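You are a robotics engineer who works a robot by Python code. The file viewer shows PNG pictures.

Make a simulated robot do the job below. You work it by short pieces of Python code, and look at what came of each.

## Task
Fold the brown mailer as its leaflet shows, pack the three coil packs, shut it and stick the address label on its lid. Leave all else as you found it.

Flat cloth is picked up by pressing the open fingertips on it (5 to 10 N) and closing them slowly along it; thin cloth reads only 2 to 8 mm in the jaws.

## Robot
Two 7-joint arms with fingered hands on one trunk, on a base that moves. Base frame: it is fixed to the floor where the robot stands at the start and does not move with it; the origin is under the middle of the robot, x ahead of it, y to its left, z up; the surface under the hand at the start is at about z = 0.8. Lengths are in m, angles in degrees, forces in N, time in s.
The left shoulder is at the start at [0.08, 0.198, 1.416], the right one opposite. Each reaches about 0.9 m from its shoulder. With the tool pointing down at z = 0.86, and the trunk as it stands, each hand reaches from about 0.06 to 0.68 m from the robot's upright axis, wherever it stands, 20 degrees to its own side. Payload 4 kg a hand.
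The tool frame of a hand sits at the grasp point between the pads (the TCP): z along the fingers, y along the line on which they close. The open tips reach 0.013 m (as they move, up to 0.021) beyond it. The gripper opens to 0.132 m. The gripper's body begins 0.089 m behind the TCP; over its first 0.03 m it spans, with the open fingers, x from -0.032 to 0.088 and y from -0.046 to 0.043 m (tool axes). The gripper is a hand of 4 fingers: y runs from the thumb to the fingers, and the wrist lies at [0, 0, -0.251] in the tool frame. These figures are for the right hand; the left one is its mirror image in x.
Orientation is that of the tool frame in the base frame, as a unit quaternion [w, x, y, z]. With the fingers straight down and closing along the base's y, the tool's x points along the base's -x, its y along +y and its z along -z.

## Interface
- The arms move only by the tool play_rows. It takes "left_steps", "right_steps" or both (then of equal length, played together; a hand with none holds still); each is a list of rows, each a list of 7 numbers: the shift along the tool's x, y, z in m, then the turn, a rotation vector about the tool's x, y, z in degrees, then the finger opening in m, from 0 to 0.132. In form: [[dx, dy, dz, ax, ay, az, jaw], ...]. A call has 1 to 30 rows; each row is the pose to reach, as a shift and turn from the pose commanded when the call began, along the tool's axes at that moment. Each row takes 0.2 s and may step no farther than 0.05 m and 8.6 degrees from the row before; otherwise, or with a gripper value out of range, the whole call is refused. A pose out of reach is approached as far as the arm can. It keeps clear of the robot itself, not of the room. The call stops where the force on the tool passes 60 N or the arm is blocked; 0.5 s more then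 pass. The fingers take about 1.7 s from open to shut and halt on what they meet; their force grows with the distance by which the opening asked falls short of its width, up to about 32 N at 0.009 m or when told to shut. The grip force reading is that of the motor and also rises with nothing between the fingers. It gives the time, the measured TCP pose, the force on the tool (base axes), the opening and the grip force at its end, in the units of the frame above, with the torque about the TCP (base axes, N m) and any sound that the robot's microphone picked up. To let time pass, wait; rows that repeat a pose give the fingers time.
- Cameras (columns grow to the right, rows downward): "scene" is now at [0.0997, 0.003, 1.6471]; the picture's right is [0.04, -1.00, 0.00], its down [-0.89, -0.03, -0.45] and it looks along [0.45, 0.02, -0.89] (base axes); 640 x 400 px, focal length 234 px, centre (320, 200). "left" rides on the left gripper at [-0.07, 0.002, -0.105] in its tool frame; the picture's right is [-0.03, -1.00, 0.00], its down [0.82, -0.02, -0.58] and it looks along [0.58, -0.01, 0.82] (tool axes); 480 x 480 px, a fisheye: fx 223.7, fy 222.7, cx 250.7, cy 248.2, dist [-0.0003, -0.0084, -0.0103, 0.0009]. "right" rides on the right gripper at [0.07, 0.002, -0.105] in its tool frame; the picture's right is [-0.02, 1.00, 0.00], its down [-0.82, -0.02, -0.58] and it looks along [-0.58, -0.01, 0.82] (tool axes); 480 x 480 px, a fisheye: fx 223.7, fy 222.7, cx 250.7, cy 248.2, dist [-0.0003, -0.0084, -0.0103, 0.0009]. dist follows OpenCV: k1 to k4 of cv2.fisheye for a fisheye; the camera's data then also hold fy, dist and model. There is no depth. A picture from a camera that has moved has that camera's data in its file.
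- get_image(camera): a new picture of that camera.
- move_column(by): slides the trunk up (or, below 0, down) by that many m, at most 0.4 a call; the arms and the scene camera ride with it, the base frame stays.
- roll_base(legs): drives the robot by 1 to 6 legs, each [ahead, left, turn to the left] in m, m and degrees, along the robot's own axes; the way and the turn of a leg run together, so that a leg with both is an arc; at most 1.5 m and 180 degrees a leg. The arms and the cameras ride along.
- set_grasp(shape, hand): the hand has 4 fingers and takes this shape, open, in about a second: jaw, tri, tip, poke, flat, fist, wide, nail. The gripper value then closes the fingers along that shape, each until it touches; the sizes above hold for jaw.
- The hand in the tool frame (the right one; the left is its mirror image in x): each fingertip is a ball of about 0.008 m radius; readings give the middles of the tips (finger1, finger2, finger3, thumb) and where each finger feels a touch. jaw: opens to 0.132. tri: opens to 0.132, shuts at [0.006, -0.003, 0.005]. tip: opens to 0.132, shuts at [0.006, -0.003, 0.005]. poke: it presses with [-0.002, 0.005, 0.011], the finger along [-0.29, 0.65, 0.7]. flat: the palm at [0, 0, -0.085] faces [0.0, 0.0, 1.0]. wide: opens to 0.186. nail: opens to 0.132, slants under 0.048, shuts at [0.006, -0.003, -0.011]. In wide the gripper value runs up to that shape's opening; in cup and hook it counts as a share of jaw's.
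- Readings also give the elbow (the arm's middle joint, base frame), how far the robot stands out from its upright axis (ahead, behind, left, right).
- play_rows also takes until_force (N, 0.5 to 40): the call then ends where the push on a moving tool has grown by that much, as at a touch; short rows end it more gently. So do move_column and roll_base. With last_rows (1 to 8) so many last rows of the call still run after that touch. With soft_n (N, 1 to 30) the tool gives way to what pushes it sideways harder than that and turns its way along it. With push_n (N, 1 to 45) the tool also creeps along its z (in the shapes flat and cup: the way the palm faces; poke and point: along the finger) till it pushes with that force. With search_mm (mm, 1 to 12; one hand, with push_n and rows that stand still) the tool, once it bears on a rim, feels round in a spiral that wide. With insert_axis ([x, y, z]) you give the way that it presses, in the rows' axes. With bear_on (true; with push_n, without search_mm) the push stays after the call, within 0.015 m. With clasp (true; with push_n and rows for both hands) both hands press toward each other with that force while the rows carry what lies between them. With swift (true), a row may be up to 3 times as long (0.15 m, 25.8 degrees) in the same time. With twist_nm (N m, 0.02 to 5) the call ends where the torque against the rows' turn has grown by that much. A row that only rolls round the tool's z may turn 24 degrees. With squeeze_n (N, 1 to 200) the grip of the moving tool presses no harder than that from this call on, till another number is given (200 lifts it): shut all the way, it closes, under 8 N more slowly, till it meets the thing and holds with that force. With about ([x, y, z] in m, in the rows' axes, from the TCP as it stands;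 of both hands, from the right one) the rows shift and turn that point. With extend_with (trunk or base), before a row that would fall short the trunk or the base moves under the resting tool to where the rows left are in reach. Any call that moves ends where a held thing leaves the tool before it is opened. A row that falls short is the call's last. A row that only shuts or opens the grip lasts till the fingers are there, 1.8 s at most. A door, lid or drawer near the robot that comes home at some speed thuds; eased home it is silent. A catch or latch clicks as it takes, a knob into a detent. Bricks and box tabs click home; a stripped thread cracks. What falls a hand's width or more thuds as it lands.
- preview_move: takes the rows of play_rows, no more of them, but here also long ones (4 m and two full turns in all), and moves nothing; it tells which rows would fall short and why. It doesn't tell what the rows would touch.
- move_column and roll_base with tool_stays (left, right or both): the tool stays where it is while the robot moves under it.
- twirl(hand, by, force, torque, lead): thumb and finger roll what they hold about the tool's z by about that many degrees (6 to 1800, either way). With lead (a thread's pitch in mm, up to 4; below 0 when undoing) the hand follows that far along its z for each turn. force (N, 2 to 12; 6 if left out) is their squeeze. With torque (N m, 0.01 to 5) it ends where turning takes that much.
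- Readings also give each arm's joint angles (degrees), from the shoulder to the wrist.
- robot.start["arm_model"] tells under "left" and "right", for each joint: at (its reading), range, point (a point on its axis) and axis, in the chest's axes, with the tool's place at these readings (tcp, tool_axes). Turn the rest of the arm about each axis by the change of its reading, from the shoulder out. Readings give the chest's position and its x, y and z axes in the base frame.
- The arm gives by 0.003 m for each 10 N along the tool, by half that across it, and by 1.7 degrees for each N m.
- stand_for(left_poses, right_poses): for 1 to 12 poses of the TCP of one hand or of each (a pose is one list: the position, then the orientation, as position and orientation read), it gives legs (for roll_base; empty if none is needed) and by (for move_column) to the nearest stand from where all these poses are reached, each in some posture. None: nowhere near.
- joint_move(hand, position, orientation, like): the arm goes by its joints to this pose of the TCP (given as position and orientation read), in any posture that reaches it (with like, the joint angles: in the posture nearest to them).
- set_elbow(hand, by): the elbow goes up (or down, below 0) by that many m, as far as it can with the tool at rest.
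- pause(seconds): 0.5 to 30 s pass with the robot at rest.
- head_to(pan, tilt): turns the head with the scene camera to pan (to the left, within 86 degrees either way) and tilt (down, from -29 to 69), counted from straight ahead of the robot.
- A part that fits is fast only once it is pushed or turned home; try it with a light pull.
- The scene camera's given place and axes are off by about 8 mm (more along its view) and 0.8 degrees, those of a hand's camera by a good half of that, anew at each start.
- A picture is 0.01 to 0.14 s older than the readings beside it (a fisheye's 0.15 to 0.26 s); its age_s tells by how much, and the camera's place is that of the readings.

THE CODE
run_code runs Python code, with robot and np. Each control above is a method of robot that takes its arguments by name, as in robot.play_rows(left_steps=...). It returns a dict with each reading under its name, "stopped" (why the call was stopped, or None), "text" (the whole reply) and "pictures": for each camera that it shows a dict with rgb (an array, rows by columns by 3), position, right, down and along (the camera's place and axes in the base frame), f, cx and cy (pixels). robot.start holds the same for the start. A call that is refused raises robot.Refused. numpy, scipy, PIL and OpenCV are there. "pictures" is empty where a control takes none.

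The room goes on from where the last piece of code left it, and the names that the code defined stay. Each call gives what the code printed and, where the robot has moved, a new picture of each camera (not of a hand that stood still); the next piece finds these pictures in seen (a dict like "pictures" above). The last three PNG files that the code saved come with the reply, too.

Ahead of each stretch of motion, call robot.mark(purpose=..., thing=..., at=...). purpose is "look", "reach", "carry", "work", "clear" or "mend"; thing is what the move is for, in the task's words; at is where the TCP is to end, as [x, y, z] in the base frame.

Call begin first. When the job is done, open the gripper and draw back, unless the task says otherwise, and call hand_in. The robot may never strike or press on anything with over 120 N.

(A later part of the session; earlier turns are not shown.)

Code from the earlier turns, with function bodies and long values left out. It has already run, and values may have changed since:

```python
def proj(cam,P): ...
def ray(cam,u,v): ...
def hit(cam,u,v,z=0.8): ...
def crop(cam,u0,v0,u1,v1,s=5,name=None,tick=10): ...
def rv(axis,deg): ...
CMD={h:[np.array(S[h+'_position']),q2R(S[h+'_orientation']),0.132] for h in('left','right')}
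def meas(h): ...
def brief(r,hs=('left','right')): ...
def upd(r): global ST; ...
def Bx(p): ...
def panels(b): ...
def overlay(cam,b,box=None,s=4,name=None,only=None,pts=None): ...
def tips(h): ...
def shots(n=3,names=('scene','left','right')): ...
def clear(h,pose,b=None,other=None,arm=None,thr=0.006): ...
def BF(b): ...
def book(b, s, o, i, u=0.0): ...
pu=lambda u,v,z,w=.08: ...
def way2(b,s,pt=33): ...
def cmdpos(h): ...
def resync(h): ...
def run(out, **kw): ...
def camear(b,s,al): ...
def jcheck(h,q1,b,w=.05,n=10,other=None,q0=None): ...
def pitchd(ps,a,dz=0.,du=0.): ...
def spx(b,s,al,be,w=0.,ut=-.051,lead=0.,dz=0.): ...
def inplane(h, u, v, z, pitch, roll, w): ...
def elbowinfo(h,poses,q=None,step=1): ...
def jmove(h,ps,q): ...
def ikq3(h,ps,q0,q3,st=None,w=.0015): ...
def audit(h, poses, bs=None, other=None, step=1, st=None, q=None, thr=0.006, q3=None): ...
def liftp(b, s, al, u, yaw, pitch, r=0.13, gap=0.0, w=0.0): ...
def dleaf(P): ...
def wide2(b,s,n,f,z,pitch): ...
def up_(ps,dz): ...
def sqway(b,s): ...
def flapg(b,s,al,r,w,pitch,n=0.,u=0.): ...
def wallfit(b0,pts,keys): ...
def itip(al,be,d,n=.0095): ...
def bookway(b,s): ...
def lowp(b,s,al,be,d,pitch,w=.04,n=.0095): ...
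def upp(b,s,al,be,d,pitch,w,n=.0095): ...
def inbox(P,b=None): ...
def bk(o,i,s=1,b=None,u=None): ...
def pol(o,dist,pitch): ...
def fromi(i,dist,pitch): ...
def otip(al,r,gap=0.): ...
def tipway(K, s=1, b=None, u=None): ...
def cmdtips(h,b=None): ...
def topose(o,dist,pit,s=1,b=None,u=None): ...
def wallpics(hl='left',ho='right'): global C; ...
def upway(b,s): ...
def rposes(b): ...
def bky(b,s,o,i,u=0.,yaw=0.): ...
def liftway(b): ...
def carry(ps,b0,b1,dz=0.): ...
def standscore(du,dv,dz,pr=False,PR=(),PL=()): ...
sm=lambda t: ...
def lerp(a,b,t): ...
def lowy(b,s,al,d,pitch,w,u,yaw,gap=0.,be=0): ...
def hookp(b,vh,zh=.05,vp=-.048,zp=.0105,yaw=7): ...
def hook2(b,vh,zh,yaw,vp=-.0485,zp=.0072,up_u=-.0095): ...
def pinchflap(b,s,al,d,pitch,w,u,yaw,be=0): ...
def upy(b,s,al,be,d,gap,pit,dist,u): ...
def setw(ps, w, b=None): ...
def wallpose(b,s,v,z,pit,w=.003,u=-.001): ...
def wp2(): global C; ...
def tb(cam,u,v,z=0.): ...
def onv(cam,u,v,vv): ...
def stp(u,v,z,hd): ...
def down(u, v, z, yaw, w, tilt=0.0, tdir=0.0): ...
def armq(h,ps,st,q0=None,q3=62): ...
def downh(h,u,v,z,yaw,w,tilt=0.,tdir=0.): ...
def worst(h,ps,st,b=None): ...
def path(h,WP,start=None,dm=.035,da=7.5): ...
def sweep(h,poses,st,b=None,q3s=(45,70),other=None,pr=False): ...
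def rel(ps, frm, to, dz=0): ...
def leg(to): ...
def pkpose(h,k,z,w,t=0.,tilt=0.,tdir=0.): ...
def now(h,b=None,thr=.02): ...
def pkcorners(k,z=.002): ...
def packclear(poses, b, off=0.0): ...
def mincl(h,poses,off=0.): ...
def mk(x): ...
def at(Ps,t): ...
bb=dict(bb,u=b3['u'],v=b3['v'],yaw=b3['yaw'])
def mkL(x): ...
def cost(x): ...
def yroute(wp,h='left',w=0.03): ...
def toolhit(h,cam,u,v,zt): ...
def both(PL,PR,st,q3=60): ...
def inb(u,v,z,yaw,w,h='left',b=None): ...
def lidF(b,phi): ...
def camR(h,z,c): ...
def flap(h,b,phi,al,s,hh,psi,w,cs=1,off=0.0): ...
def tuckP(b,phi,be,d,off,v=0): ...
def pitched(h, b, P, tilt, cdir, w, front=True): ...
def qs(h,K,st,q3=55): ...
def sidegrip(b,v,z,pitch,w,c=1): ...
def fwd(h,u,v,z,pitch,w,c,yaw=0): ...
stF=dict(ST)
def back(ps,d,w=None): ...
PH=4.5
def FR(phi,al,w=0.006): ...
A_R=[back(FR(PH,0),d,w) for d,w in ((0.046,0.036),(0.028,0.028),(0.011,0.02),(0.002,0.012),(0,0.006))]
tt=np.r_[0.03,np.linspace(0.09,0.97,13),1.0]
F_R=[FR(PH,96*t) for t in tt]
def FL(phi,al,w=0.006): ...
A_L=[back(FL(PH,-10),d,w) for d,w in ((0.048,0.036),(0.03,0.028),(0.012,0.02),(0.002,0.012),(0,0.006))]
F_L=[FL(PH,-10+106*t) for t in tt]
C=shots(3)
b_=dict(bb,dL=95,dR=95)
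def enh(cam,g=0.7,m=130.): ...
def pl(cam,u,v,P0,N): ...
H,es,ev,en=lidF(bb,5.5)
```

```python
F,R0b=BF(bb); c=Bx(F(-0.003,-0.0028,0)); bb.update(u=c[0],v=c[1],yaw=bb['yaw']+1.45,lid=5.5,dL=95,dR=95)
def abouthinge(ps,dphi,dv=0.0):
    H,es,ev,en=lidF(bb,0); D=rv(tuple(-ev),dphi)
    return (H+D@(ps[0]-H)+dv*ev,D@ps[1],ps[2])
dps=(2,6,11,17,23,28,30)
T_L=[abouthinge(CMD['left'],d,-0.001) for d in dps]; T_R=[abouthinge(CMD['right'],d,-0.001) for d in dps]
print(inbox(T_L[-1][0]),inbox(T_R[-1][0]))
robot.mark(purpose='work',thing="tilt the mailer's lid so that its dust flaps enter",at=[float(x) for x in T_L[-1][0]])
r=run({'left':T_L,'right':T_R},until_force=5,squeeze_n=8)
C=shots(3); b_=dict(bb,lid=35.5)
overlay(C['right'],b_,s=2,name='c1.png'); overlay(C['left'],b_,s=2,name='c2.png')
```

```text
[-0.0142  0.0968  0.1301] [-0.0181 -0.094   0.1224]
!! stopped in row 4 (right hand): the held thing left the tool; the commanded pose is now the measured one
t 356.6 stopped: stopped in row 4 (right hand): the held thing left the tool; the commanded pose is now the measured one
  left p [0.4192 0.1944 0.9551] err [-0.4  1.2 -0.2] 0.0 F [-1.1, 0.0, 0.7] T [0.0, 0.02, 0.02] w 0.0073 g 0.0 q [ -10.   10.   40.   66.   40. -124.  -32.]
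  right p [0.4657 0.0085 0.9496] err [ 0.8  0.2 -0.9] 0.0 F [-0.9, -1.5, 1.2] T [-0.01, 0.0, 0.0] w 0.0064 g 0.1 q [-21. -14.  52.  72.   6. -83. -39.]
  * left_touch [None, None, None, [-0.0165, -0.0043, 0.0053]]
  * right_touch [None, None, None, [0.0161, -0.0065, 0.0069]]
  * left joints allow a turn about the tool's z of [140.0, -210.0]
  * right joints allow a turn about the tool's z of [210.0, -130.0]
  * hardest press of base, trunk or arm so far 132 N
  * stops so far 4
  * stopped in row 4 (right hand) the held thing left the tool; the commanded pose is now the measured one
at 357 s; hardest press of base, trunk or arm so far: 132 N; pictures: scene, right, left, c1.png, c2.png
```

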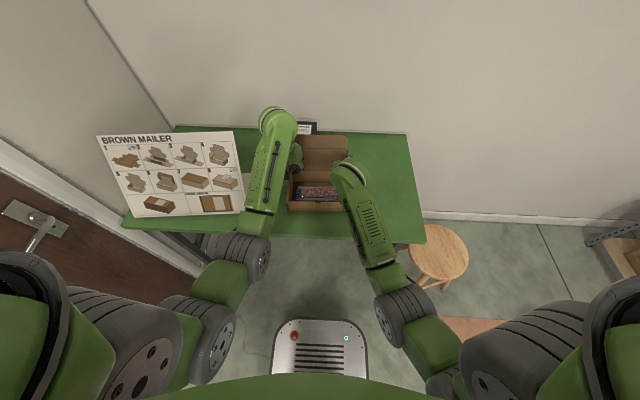

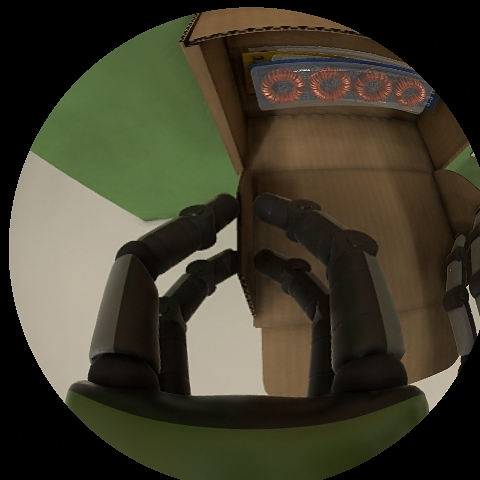

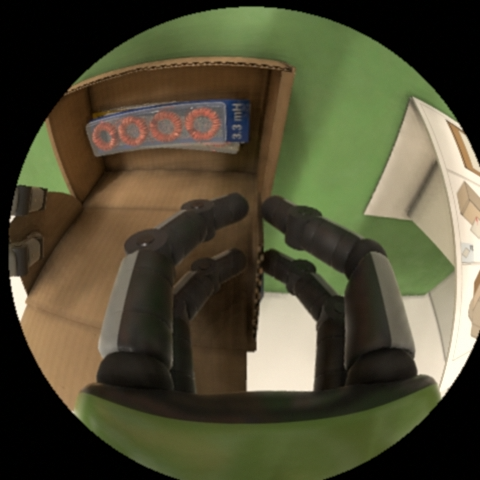

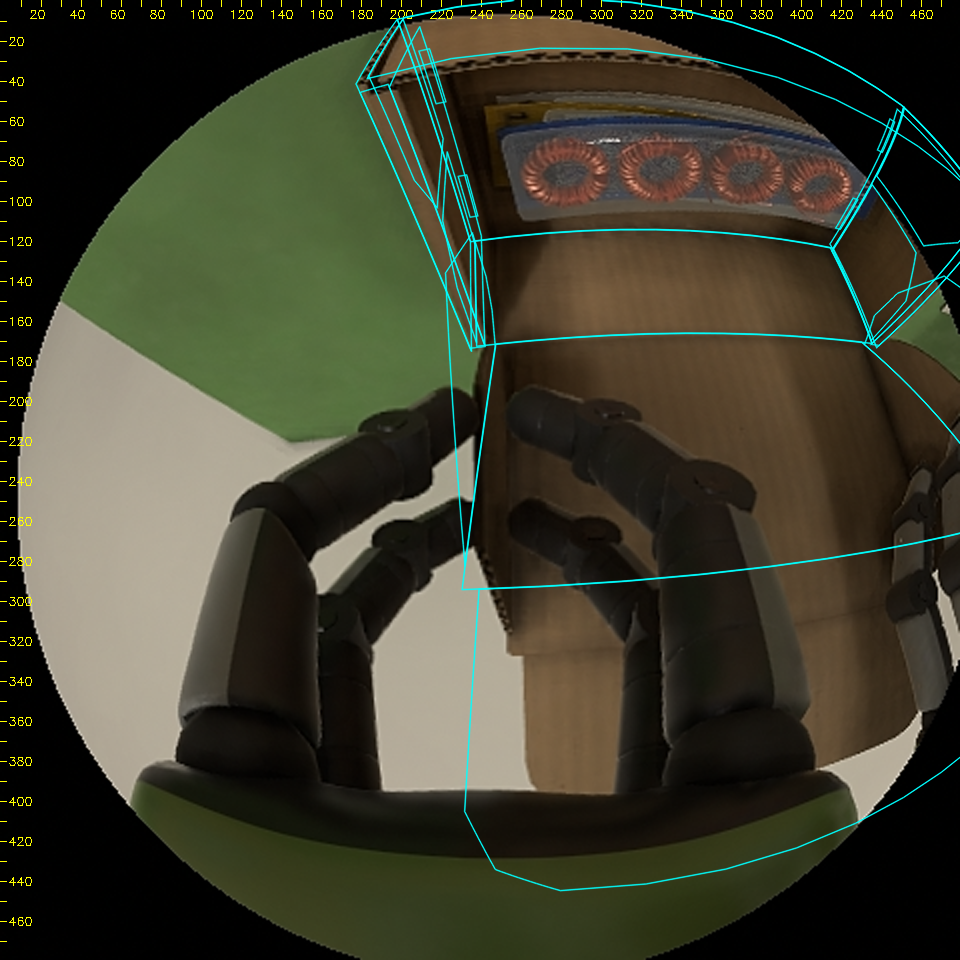

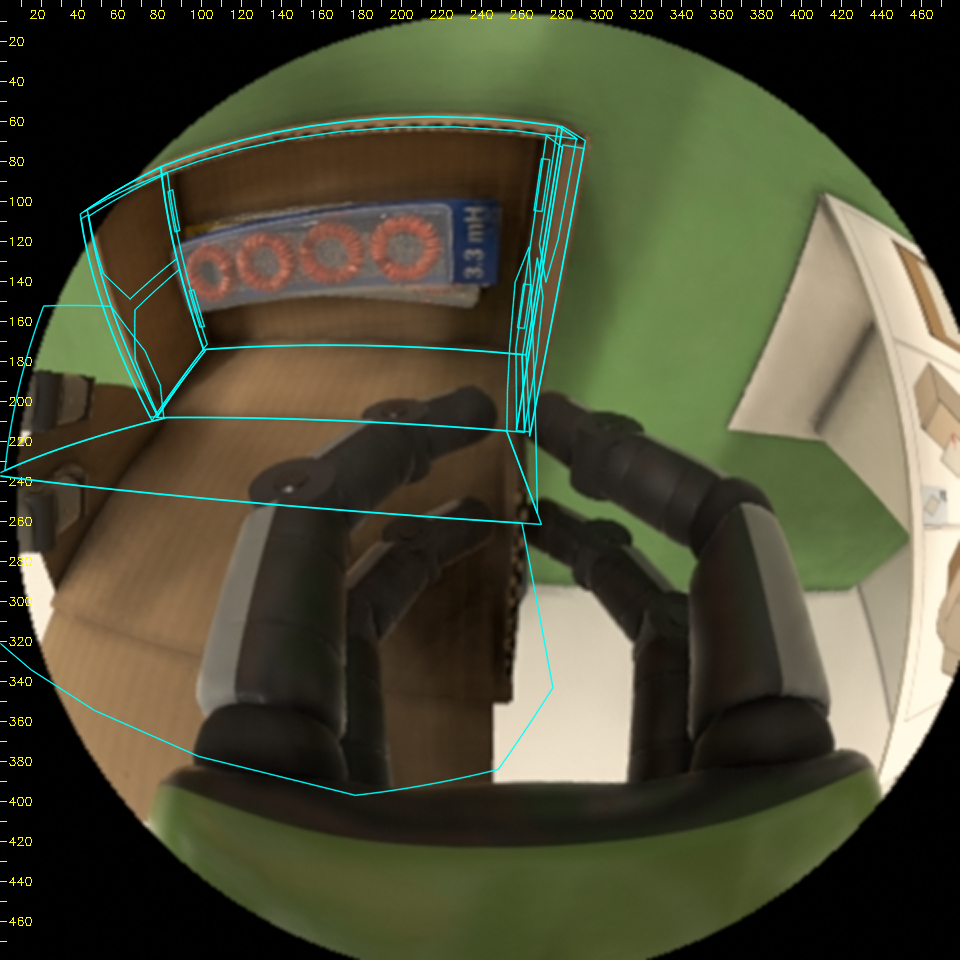

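```python
r=robot.pause(seconds=0.5); upd(r); brief(r)
C=shots(4)
crop(enh(C['right']),205,120,285,230,s=11,name='c1.png',tick=5); crop(enh(C['left'],m=170.),230,130,300,240,s=11,name='c2.png',tick=5)
crop(enh(C['left'],m=170.),0,150,120,330,s=6,name='c3.png')
for h in ('left','right'): print(h,[inbox(t).round(4).tolist() for t in tips(h)],CMD[h][2])
```

```text
t 357.2 stopped: None
  left p [0.4192 0.1933 0.9542] err [-0.4  0.1 -1.1] 0.2 F [-0.9, 0.5, 1.3] T [0.0, 0.03, -0.02] w 0.0062 g 0.0 q [ -10.   10.   40.   66.   40. -124.  -32.]
  right p [0.4654 0.0077 0.9504] err [ 0.5 -0.6 -0.1] 0.2 F [-1.1, -2.1, 0.6] T [-0.02, 0.02, -0.01] w 0.0063 g 0.0 q [-21. -14.  52.  72.   6. -83. -39.]
  * left_mean force [-0.51, 1.2, 0.38]
  * left_touch [None, None, [0.018, -0.0042, 0.0048], [-0.0135, -0.0065, 0.006]]
  * right_mean force [-0.57, -1.6, -0.13]
  * right_touch [None, None, [-0.0171, -0.0039, 0.0054], [0.0144, -0.0085, 0.0094]]
  * hardest press of base, trunk or arm so far 132 N
  * stops so far 4
left [[-0.0025, 0.0841, 0.1439], [0.0315, 0.0872, 0.1541], [0.0302, 0.1099, 0.1542], [-0.0053, 0.1066, 0.1444]] 0.006
right [[-0.0012, -0.081, 0.134], [0.0242, -0.0848, 0.1596], [0.022, -0.1082, 0.1575], [-0.0049, -0.103, 0.1335]] 0.006
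at 357 s; hardest press of base, trunk or arm so far: 132 N; pictures: scene, c1.png, c2.png, c3.png
```

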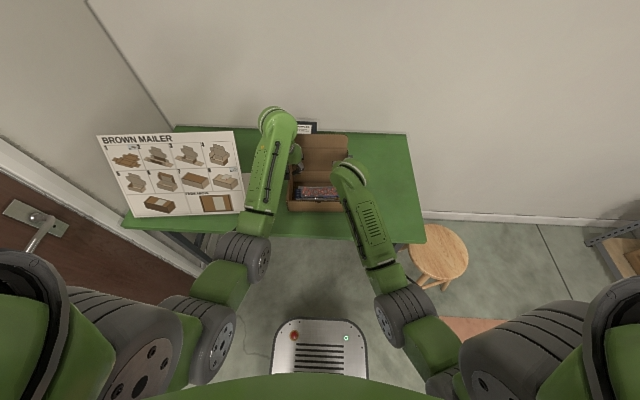

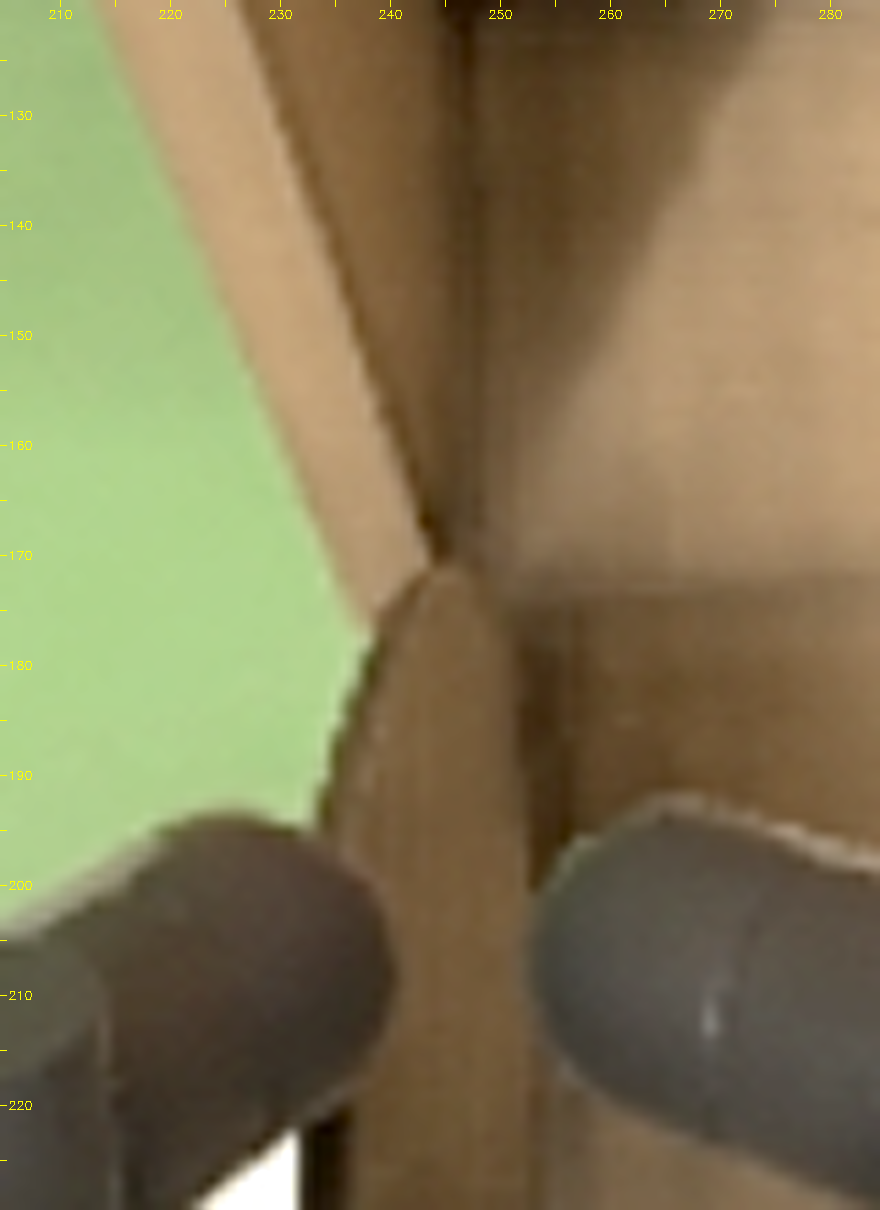

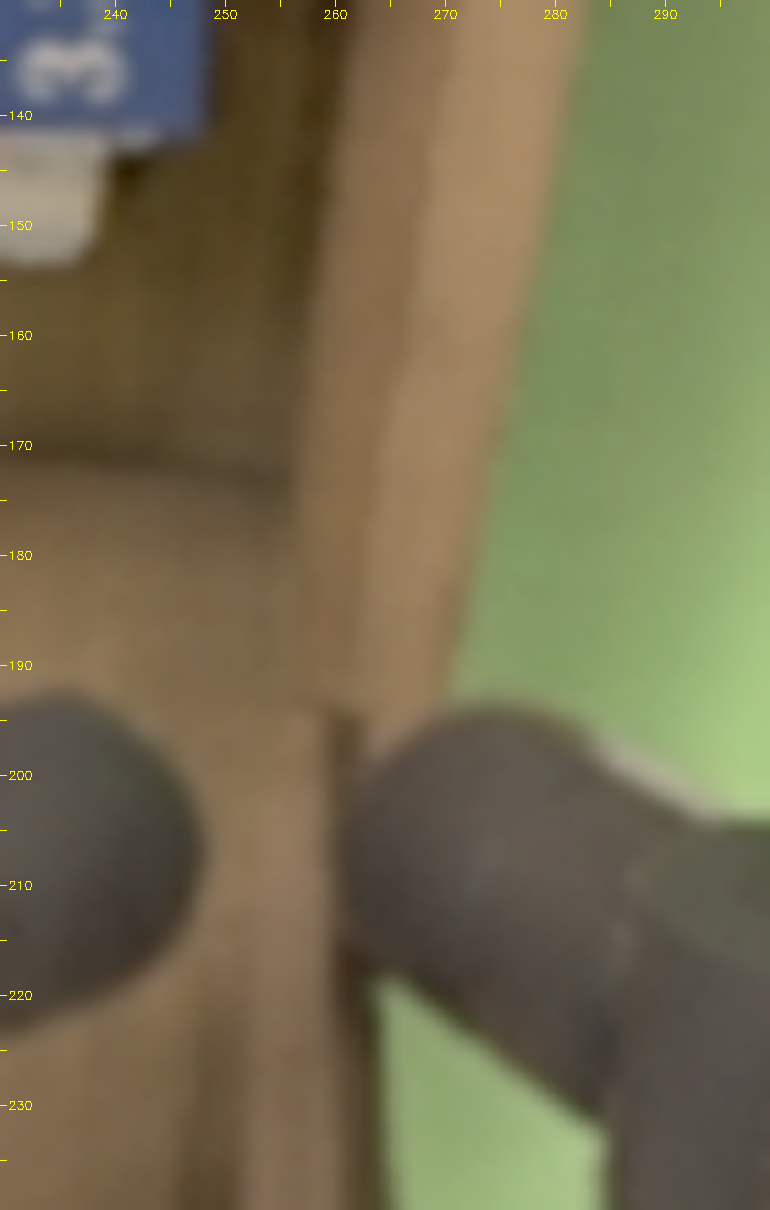

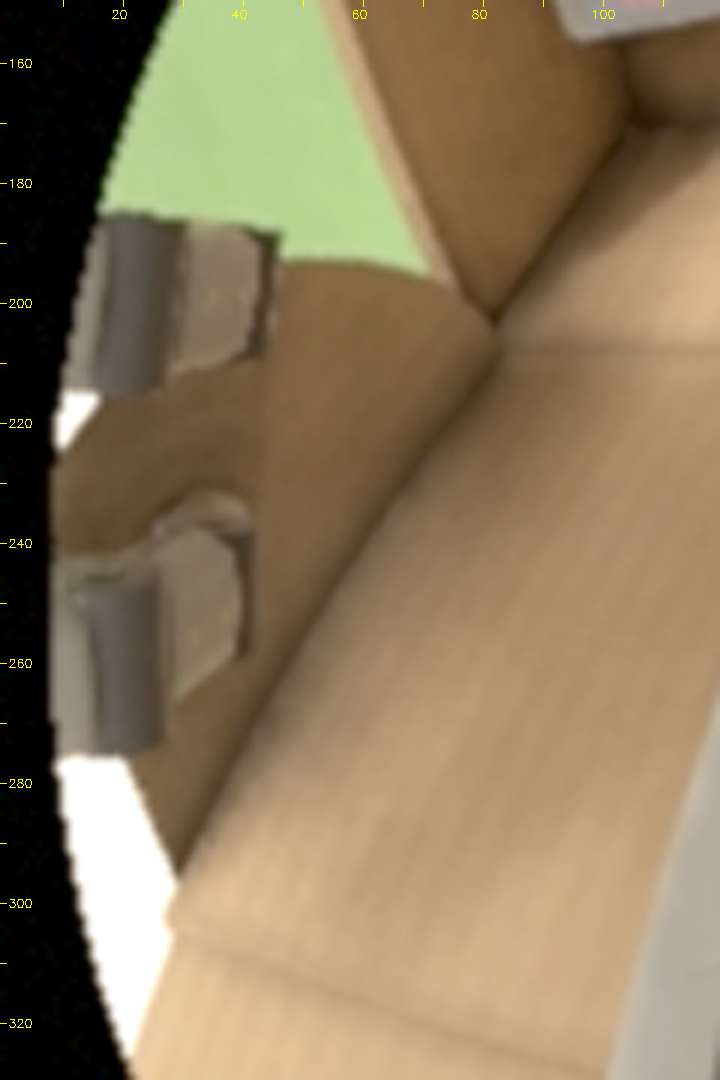

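```python
crop(enh(C['right']),215,215,300,345,s=8,name='c1.png',tick=5); crop(enh(C['left'],m=170.),230,225,300,365,s=8,name='c2.png',tick=5)
crop(enh(C['right']),400,140,480,380,s=5,name='c3.png')
for ph in (6,9,12,15):
    P=panels(dict(bb,lid=ph,dL=92,dR=92))
    print(ph,'R cam: lidR',proj(C['right'],P['lid'][1]).round(),'lidL',proj(C['right'],P['lid'][2]).round(),'dR',[proj(C['right'],x).round().tolist() for x in P['dR']],'dL',[proj(C['right'],x).round().tolist() for x in P['dL'][1:4]])
    print(ph,'L cam: lidR',proj(C['left'],P['lid'][1]).round(),'lidL',proj(C['left'],P['lid'][2]).round(),'dR',[proj(C['left'],x).round().tolist() for x in P['dR']],'dL',[proj(C['left'],x).round().tolist() for x in P['dL']])
```

```text
6 R cam: lidR [252. 324.] lidL [462. 295.] dR [[248.0, 174.0], [245.0, 165.0], [242.0, 167.0], [237.0, 187.0], [238.0, 273.0], [252.0, 315.0]] dL [[440.0, 166.0], [456.0, 170.0], [481.0, 189.0]]
6 L cam: lidR [ 26. 305.] lidL [254. 352.] dR [[82.0, 209.0], [75.0, 198.0], [62.0, 192.0], [36.0, 193.0], [6.0, 231.0], [29.0, 298.0]] dL [[254.0, 217.0], [255.0, 203.0], [257.0, 195.0], [261.0, 192.0], [264.0, 249.0], [254.0, 342.0]]
9 R cam: lidR [251. 324.] lidL [466. 293.] dR [[248.0, 174.0], [245.0, 164.0], [242.0, 163.0], [236.0, 180.0], [235.0, 264.0], [250.0, 315.0]] dL [[440.0, 165.0], [455.0, 167.0], [482.0, 184.0]]
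9 L cam: lidR [ 22. 300.] lidL [255. 349.] dR [[82.0, 209.0], [76.0, 197.0], [62.0, 190.0], [37.0, 188.0], [5.0, 222.0], [25.0, 294.0]] dL [[254.0, 217.0], [255.0, 202.0], [257.0, 192.0], [262.0, 185.0], [266.0, 235.0], [255.0, 338.0]]
12 R cam: lidR [249. 324.] lidL [471. 292.] dR [[248.0, 174.0], [245.0, 163.0], [242.0, 160.0], [235.0, 172.0], [233.0, 253.0], [249.0, 314.0]] dL [[440.0, 164.0], [455.0, 165.0], [482.0, 179.0]]
12 L cam: lidR [ 18. 295.] lidL [257. 344.] dR [[82.0, 209.0], [76.0, 196.0], [63.0, 188.0], [38.0, 183.0], [5.0, 214.0], [22.0, 289.0]] dL [[254.0, 216.0], [255.0, 201.0], [257.0, 189.0], [262.0, 179.0], [267.0, 221.0], [257.0, 333.0]]
15 R cam: lidR [248. 323.] lidL [475. 290.] dR [[248.0, 174.0], [245.0, 162.0], [241.0, 157.0], [234.0, 164.0], [230.0, 241.0], [248.0, 313.0]] dL [[440.0, 163.0], [455.0, 162.0], [481.0, 173.0]]
15 L cam: lidR [ 15. 289.] lidL [258. 338.] dR [[82.0, 209.0], [76.0, 196.0], [64.0, 186.0], [40.0, 178.0], [6.0, 206.0], [18.0, 284.0]] dL [[254.0, 216.0], [255.0, 200.0], [258.0, 187.0], [262.0, 173.0], [268.0, 206.0], [258.0, 328.0]]
at 357 s; hardest press of base, trunk or arm so far: 132 N; pictures: c1.png, c2.png, c3.png
```

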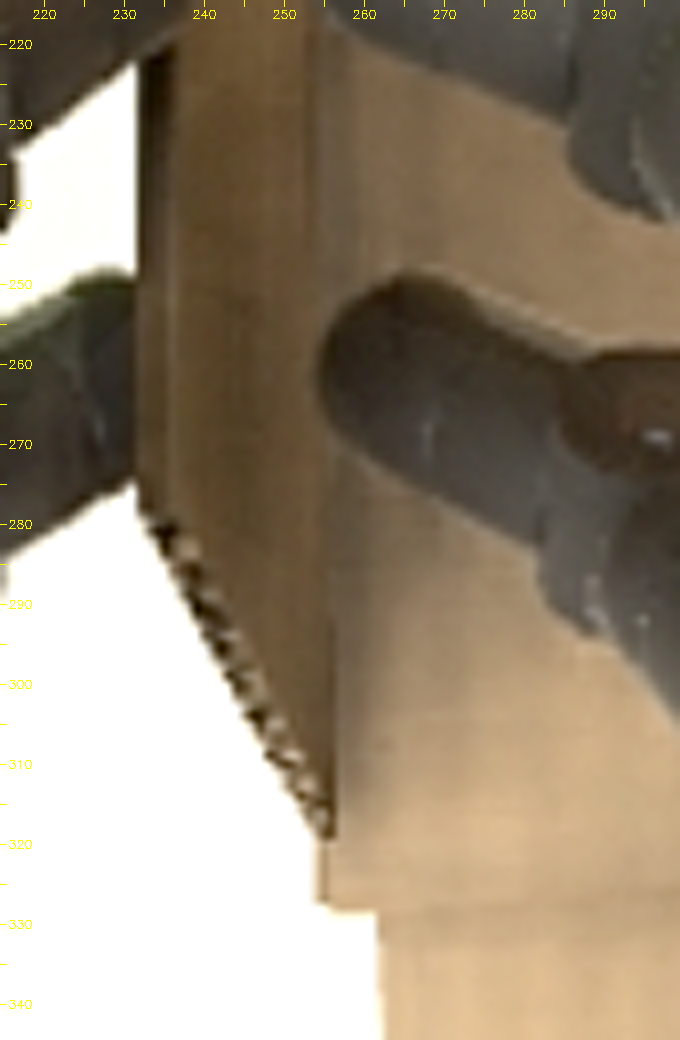

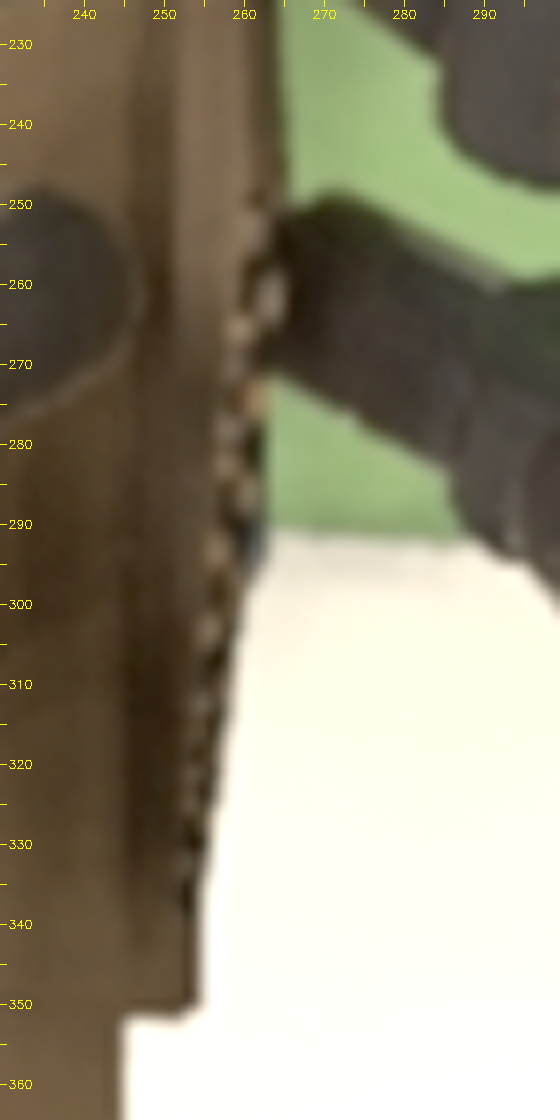

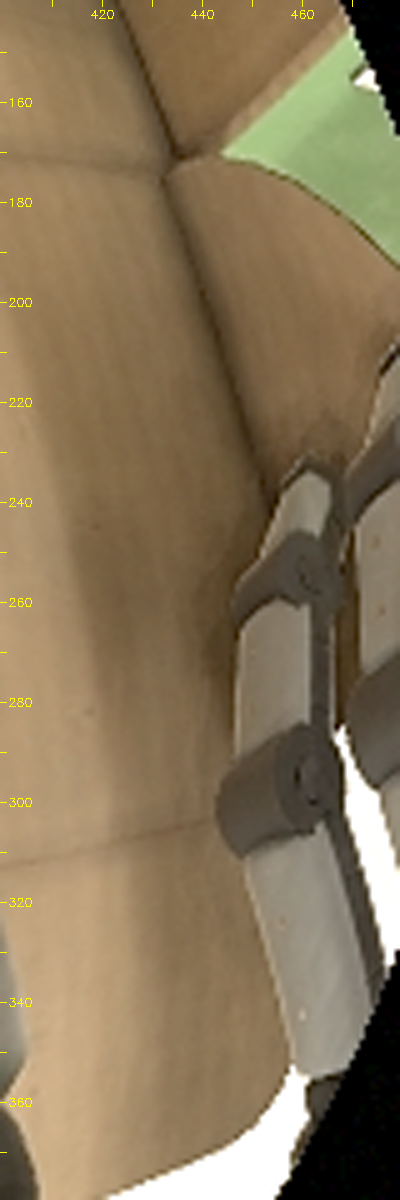

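```python
H,es,ev,en=lidF(bb,6)
pl_,Rl_,_=CMD['left']; pr_,Rr_,_=CMD['right']
L1=[(pl_-ev*0.002,Rl_,0.006),(pl_-ev*0.004,Rl_,0.0),(pl_-ev*0.0042,Rl_,0.0),(pl_-ev*0.0042,Rl_,0.0)]
R1=[(pr_+ev*0.0025,Rr_,0.006),(pr_+ev*0.005,Rr_,0.0),(pr_+ev*0.0053,Rr_,0.0),(pr_+ev*0.0053,Rr_,0.0)]
robot.mark(purpose='mend',thing="firm pinch on the mailer's dust flaps",at=[float(x) for x in L1[-1][0]])
r=run({'left':L1,'right':R1},squeeze_n=10)
C=shots(3)
crop(enh(C['right']),180,100,300,345,s=5,name='c1.png'); crop(enh(C['left'],m=170.),200,120,320,365,s=5,name='c2.png')
for h in ('left','right'): print(h,[inbox(t).round(4).tolist() for t in tips(h)],CMD[h][2])
```

```text
t 358.5 stopped: None
  left p [0.42   0.1906 0.9535] err [-0.7  1.4 -1.8] 0.1 F [-1.0, 2.0, 0.6] T [0.02, -0.01, 0.04] w 0.0028 g 10.3 q [ -10.   10.   40.   66.   40. -124.  -32.]
  right p [0.4639 0.014  0.9511] err [0.5 0.6 0.6] 0.2 F [1.6, -1.7, 0.2] T [0.01, 0.05, -0.04] w 0.0013 g 8.1 q [-22. -14.  52.  72.   5. -84. -38.]
  * left_touch [None, [0.0178, -0.0013, 0.0042], [0.0191, -0.0035, 0.0046], None]
  * right_touch [None, [-0.0182, -0.0026, 0.0026], [-0.0182, -0.005, 0.0047], None]
  * left joints allow a turn about the tool's z of [140.0, -210.0]
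  * right joints allow a turn about the tool's z of [210.0, -130.0]
  * hardest press of base, trunk or arm so far 132 N
  * stops so far 4
left [[-0.0042, 0.0913, 0.1466], [0.0309, 0.091, 0.1544], [0.0306, 0.1061, 0.1542], [-0.0048, 0.0994, 0.1452]] 0.0
right [[-0.0028, -0.0804, 0.1357], [0.0221, -0.0856, 0.1617], [0.0219, -0.101, 0.1602], [-0.0042, -0.0929, 0.1357]] 0.0
at 359 s; hardest press of base, trunk or arm so far: 132 N; pictures: scene, right, left, c1.png, c2.png
```

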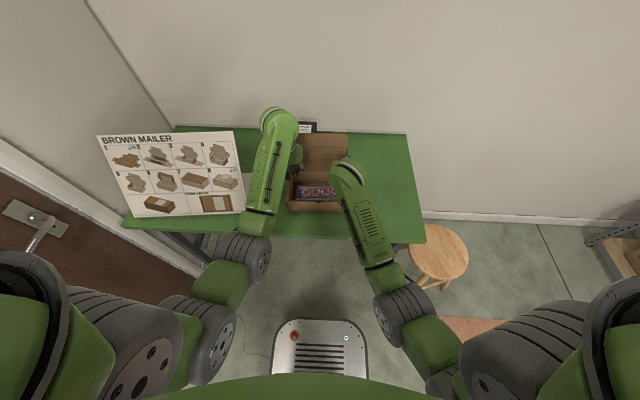

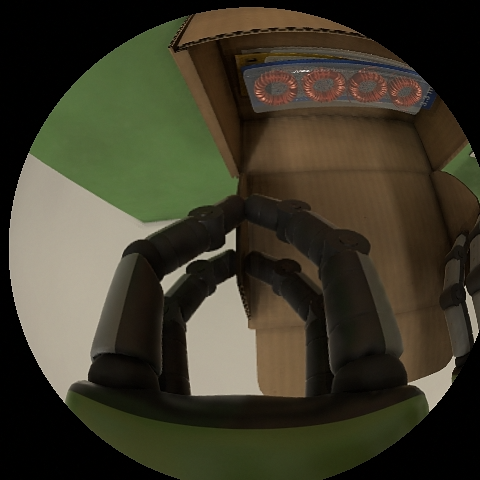

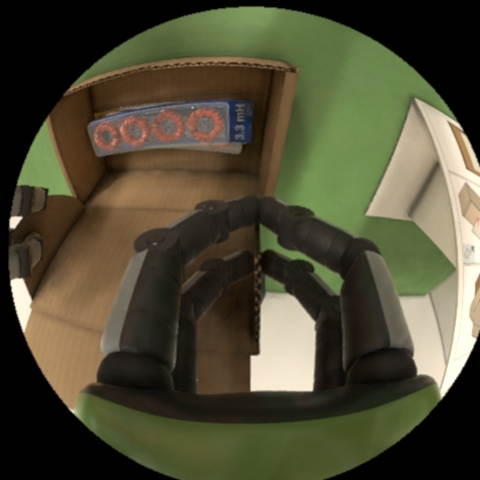

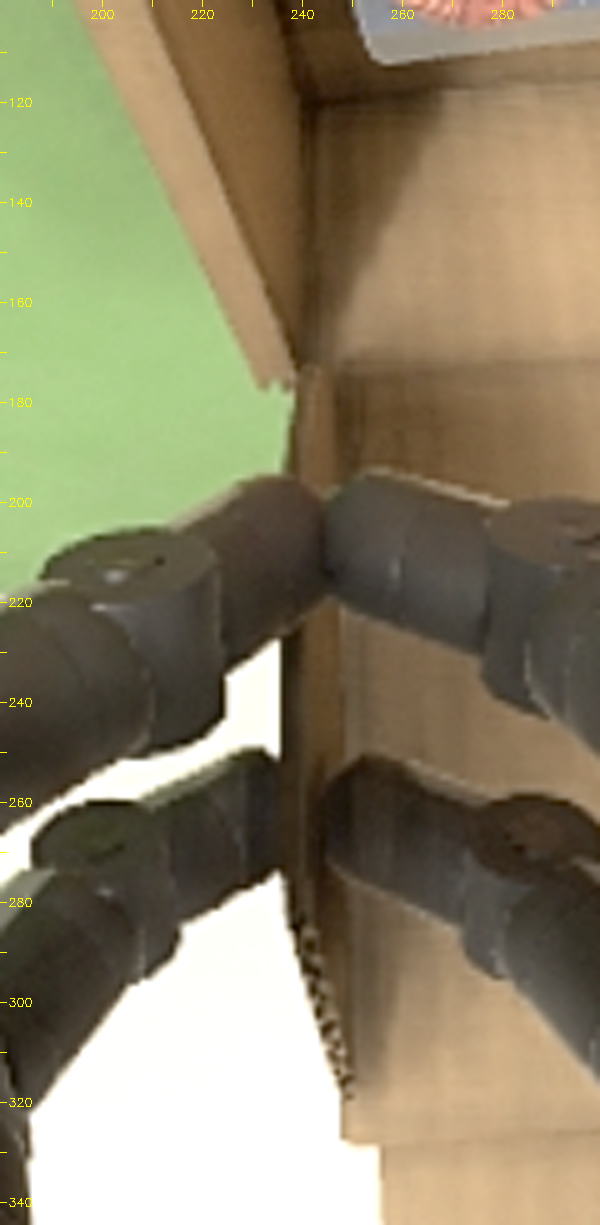

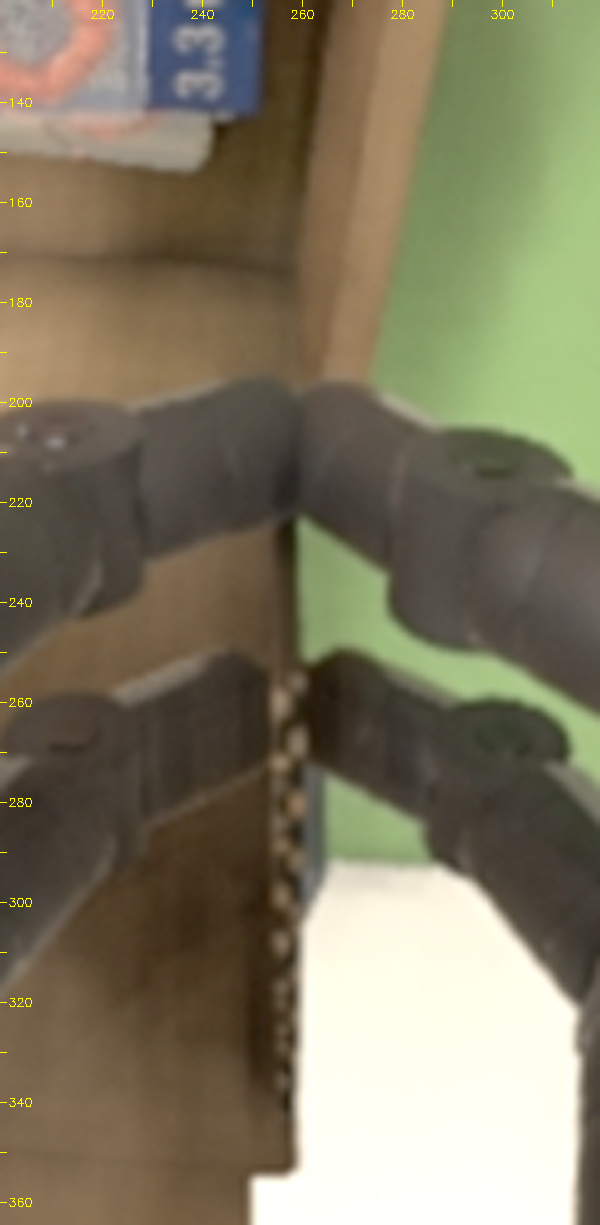

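```python
def pinchpt(h):
    t=tips(h); p,R=meas(h)[:2]; return R.T@((np.array(t[1])+np.array(t[2]))/2-p)
PPt={h:pinchpt(h) for h in ('left','right')}; print(PPt)
def tiltp(h,ps,dphi,dh,dv=0.0):
    H,es,ev,en=lidF(bb,0); P=ps[0]+ps[1]@PPt[h]; P2=H+rv(tuple(-ev),dphi)@(P-H)+dv*ev; R2=rv(tuple(-ev),dh)@ps[1]
    return (P2-R2@PPt[h],R2,ps[2])
S0={h:CMD[h] for h in ('left','right')}
dps=(0,3,7,12,18,24,28,30)
T_L=[tiltp('left',S0['left'],d,0.6*d,-0.0005) for d in dps]; T_R=[tiltp('right',S0['right'],d,0.6*d,0.003) for d in dps]
b_=dict(bb,lid=36); print(clear('left',T_L[-1],b_,thr=0.012),clear('right',T_R[-1],b_,thr=0.012)); sweep('right',T_R,stF,None,q3s=(52,))
robot.mark(purpose='work',thing="tilt the mailer's lid so that its dust flaps enter",at=[float(x) for x in T_L[-1][0]])
r=run({'left':T_L,'right':T_R},until_force=4,squeeze_n=10)
C=shots(3); b_=dict(bb,lid=36)
overlay(C['right'],b_,s=2,name='c1.png'); overlay(C['left'],b_,s=2,name='c2.png')
```

```text
{'left': array([ 0.0185, -0.0028,  0.0047]), 'right': array([-0.0182, -0.0035,  0.0035])}
['tuck/palm 9', 'dL/tip -5'] ['sR/dist 11', 'iR/dist 11', 'dR/tip -8']
q3 52: q1 -28..-22 q2>=-30 q6>=-83 q7 -36..-24 e0.0 leaf 296@7 {}
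t 361.4 stopped: None
  left p [0.3855 0.1797 0.9192] err [-1.   0.5  0.4] 0.3 F [-2.8, 1.8, 2.9] T [0.04, -0.08, 0.07] w 0.0031 g 10.0 q [-14. -10.  34.  89.  20. -96. -42.]
  right p [0.428  0.0073 0.9121] err [-2.   0.1  1.9] 0.3 F [0.3, -2.5, 4.1] T [0.05, -0.02, -0.05] w 0.0016 g 9.7 q [-28. -24.  40.  82. -24. -53. -27.]
  * left_touch [None, [0.0178, -0.001, 0.0027], [0.019, -0.004, 0.0039], None]
  * right_touch [None, [-0.0184, -0.0018, 0.0027], [-0.0182, -0.0049, 0.0053], None]
  * left joints allow a turn about the tool's z of [130.0, -210.0]
  * right joints allow a turn about the tool's z of [200.0, -150.0]
  * hardest press of base, trunk or arm so far 132 N
  * stops so far 4
at 361 s; hardest press of base, trunk or arm so far: 132 N; pictures: scene, right, left, c1.png, c2.png
```

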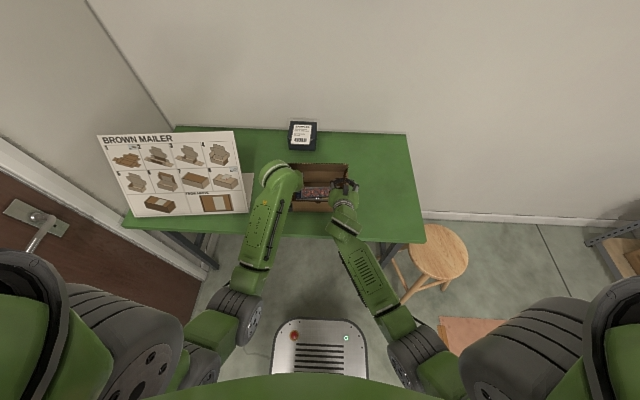

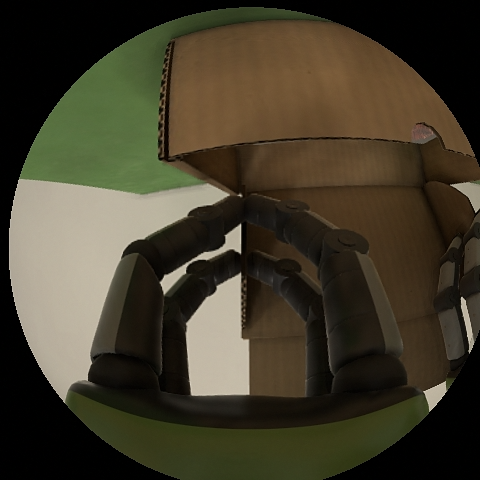

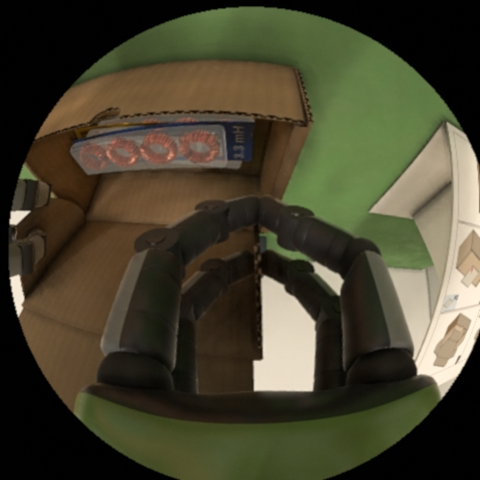

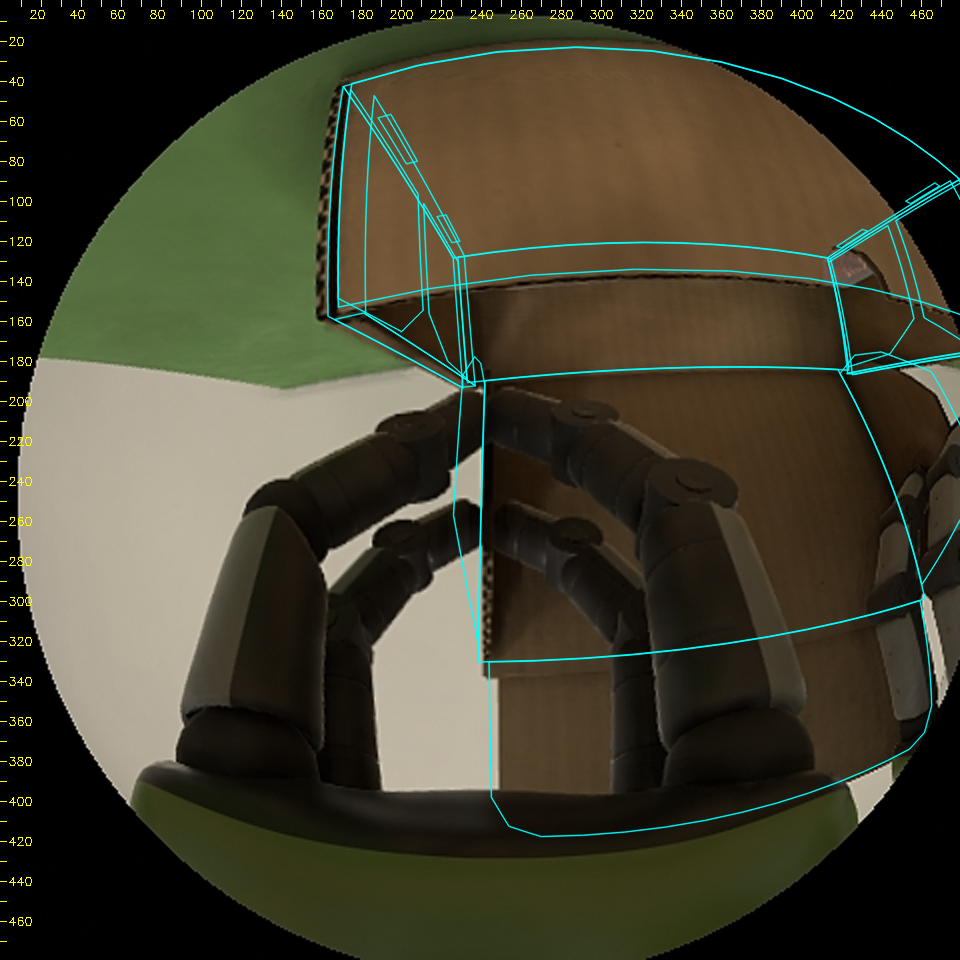

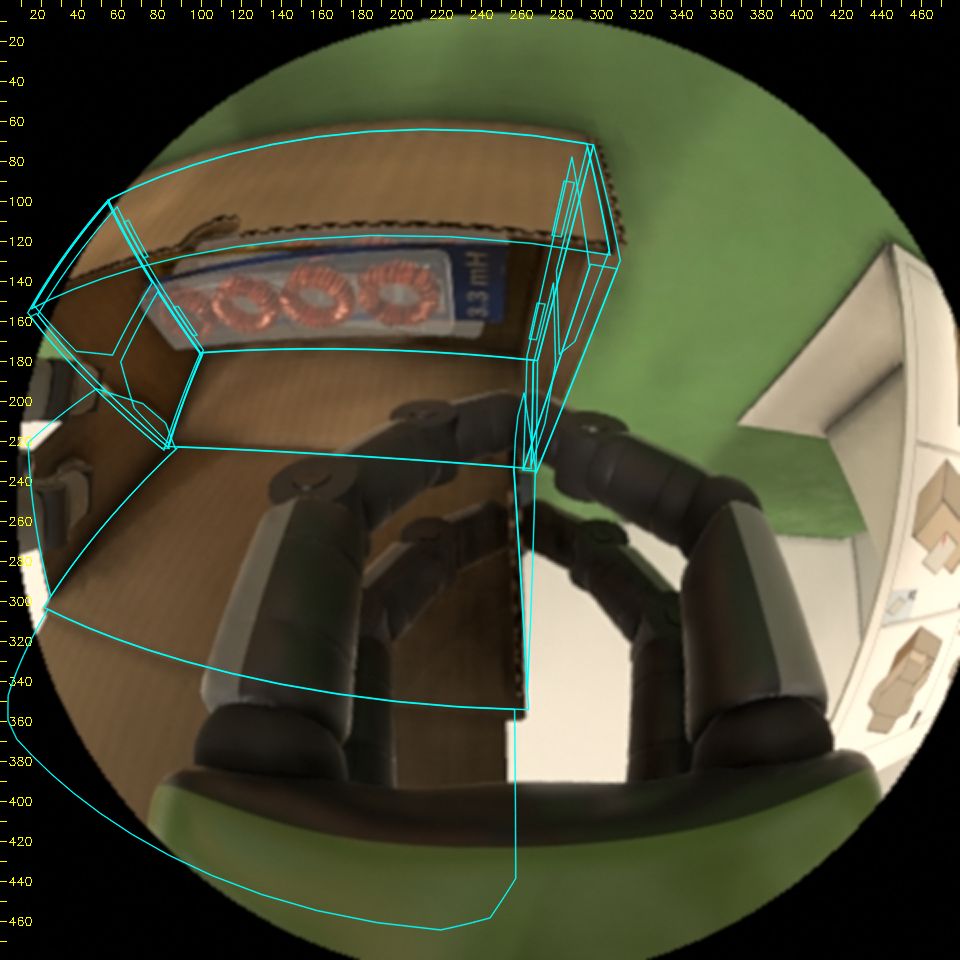

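```python
r=robot.pause(seconds=0.8); upd(r); brief(r)
C=shots(5)
H,es,ev,en=lidF(bb,0); Rbx=BF(bb)[1]; M=0
for h in ('left','right'):
    Fm=np.array(r[h+'_mean force']); Tq=np.array([r[k] for k in r if k.startswith(h) and 'torque' in k][0]); m=(np.cross(meas(h)[0]-H,Fm)+Tq)@ev; M+=m
    print(h,(Rbx.T@Fm).round(2),round(m,3))
print('moment on hands about hinge',M)
crop(enh(C['right'],m=110.),400,140,480,240,s=11,name='c1.png',tick=5); crop(enh(C['left'],m=110.),10,140,120,250,s=10,name='c2.png',tick=5); crop(enh(C['right'],m=110.),190,140,290,220,s=10,name='c3.png',tick=5)
```

```text
t 362.2 stopped: None
  left p [0.3855 0.1797 0.9192] err [-1.   0.5  0.4] 0.3 F [-2.1, 1.3, 1.3] T [0.04, -0.08, 0.04] w 0.0031 g 9.7 q [-14. -10.  34.  89.  20. -96. -42.]
  right p [0.428  0.0074 0.912 ] err [-2.   0.2  1.8] 0.3 F [1.1, -2.5, 3.6] T [0.05, -0.08, -0.06] w 0.0016 g 9.8 q [-28. -24.  40.  82. -24. -53. -27.]
  * left_mean force [-2.65, 1.35, 1.99]
  * left_touch [None, [0.0185, -0.0009, 0.0035], [0.0188, -0.0038, 0.0044], None]
  * right_mean force [0.96, -2.27, 3.35]
  * right_touch [None, [-0.0184, -0.0013, 0.0029], [-0.0183, -0.0047, 0.0051], None]
  * hardest press of base, trunk or arm so far 132 N
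  * stops so far 4
left [-2.19  2.01  1.99] -0.004
right [ 0.32 -2.44  3.35] 0.255
moment on hands about hinge 0.251443218178435
at 362 s; hardest press of base, trunk or arm so far: 132 N; pictures: scene, c1.png, c2.png, c3.png
```

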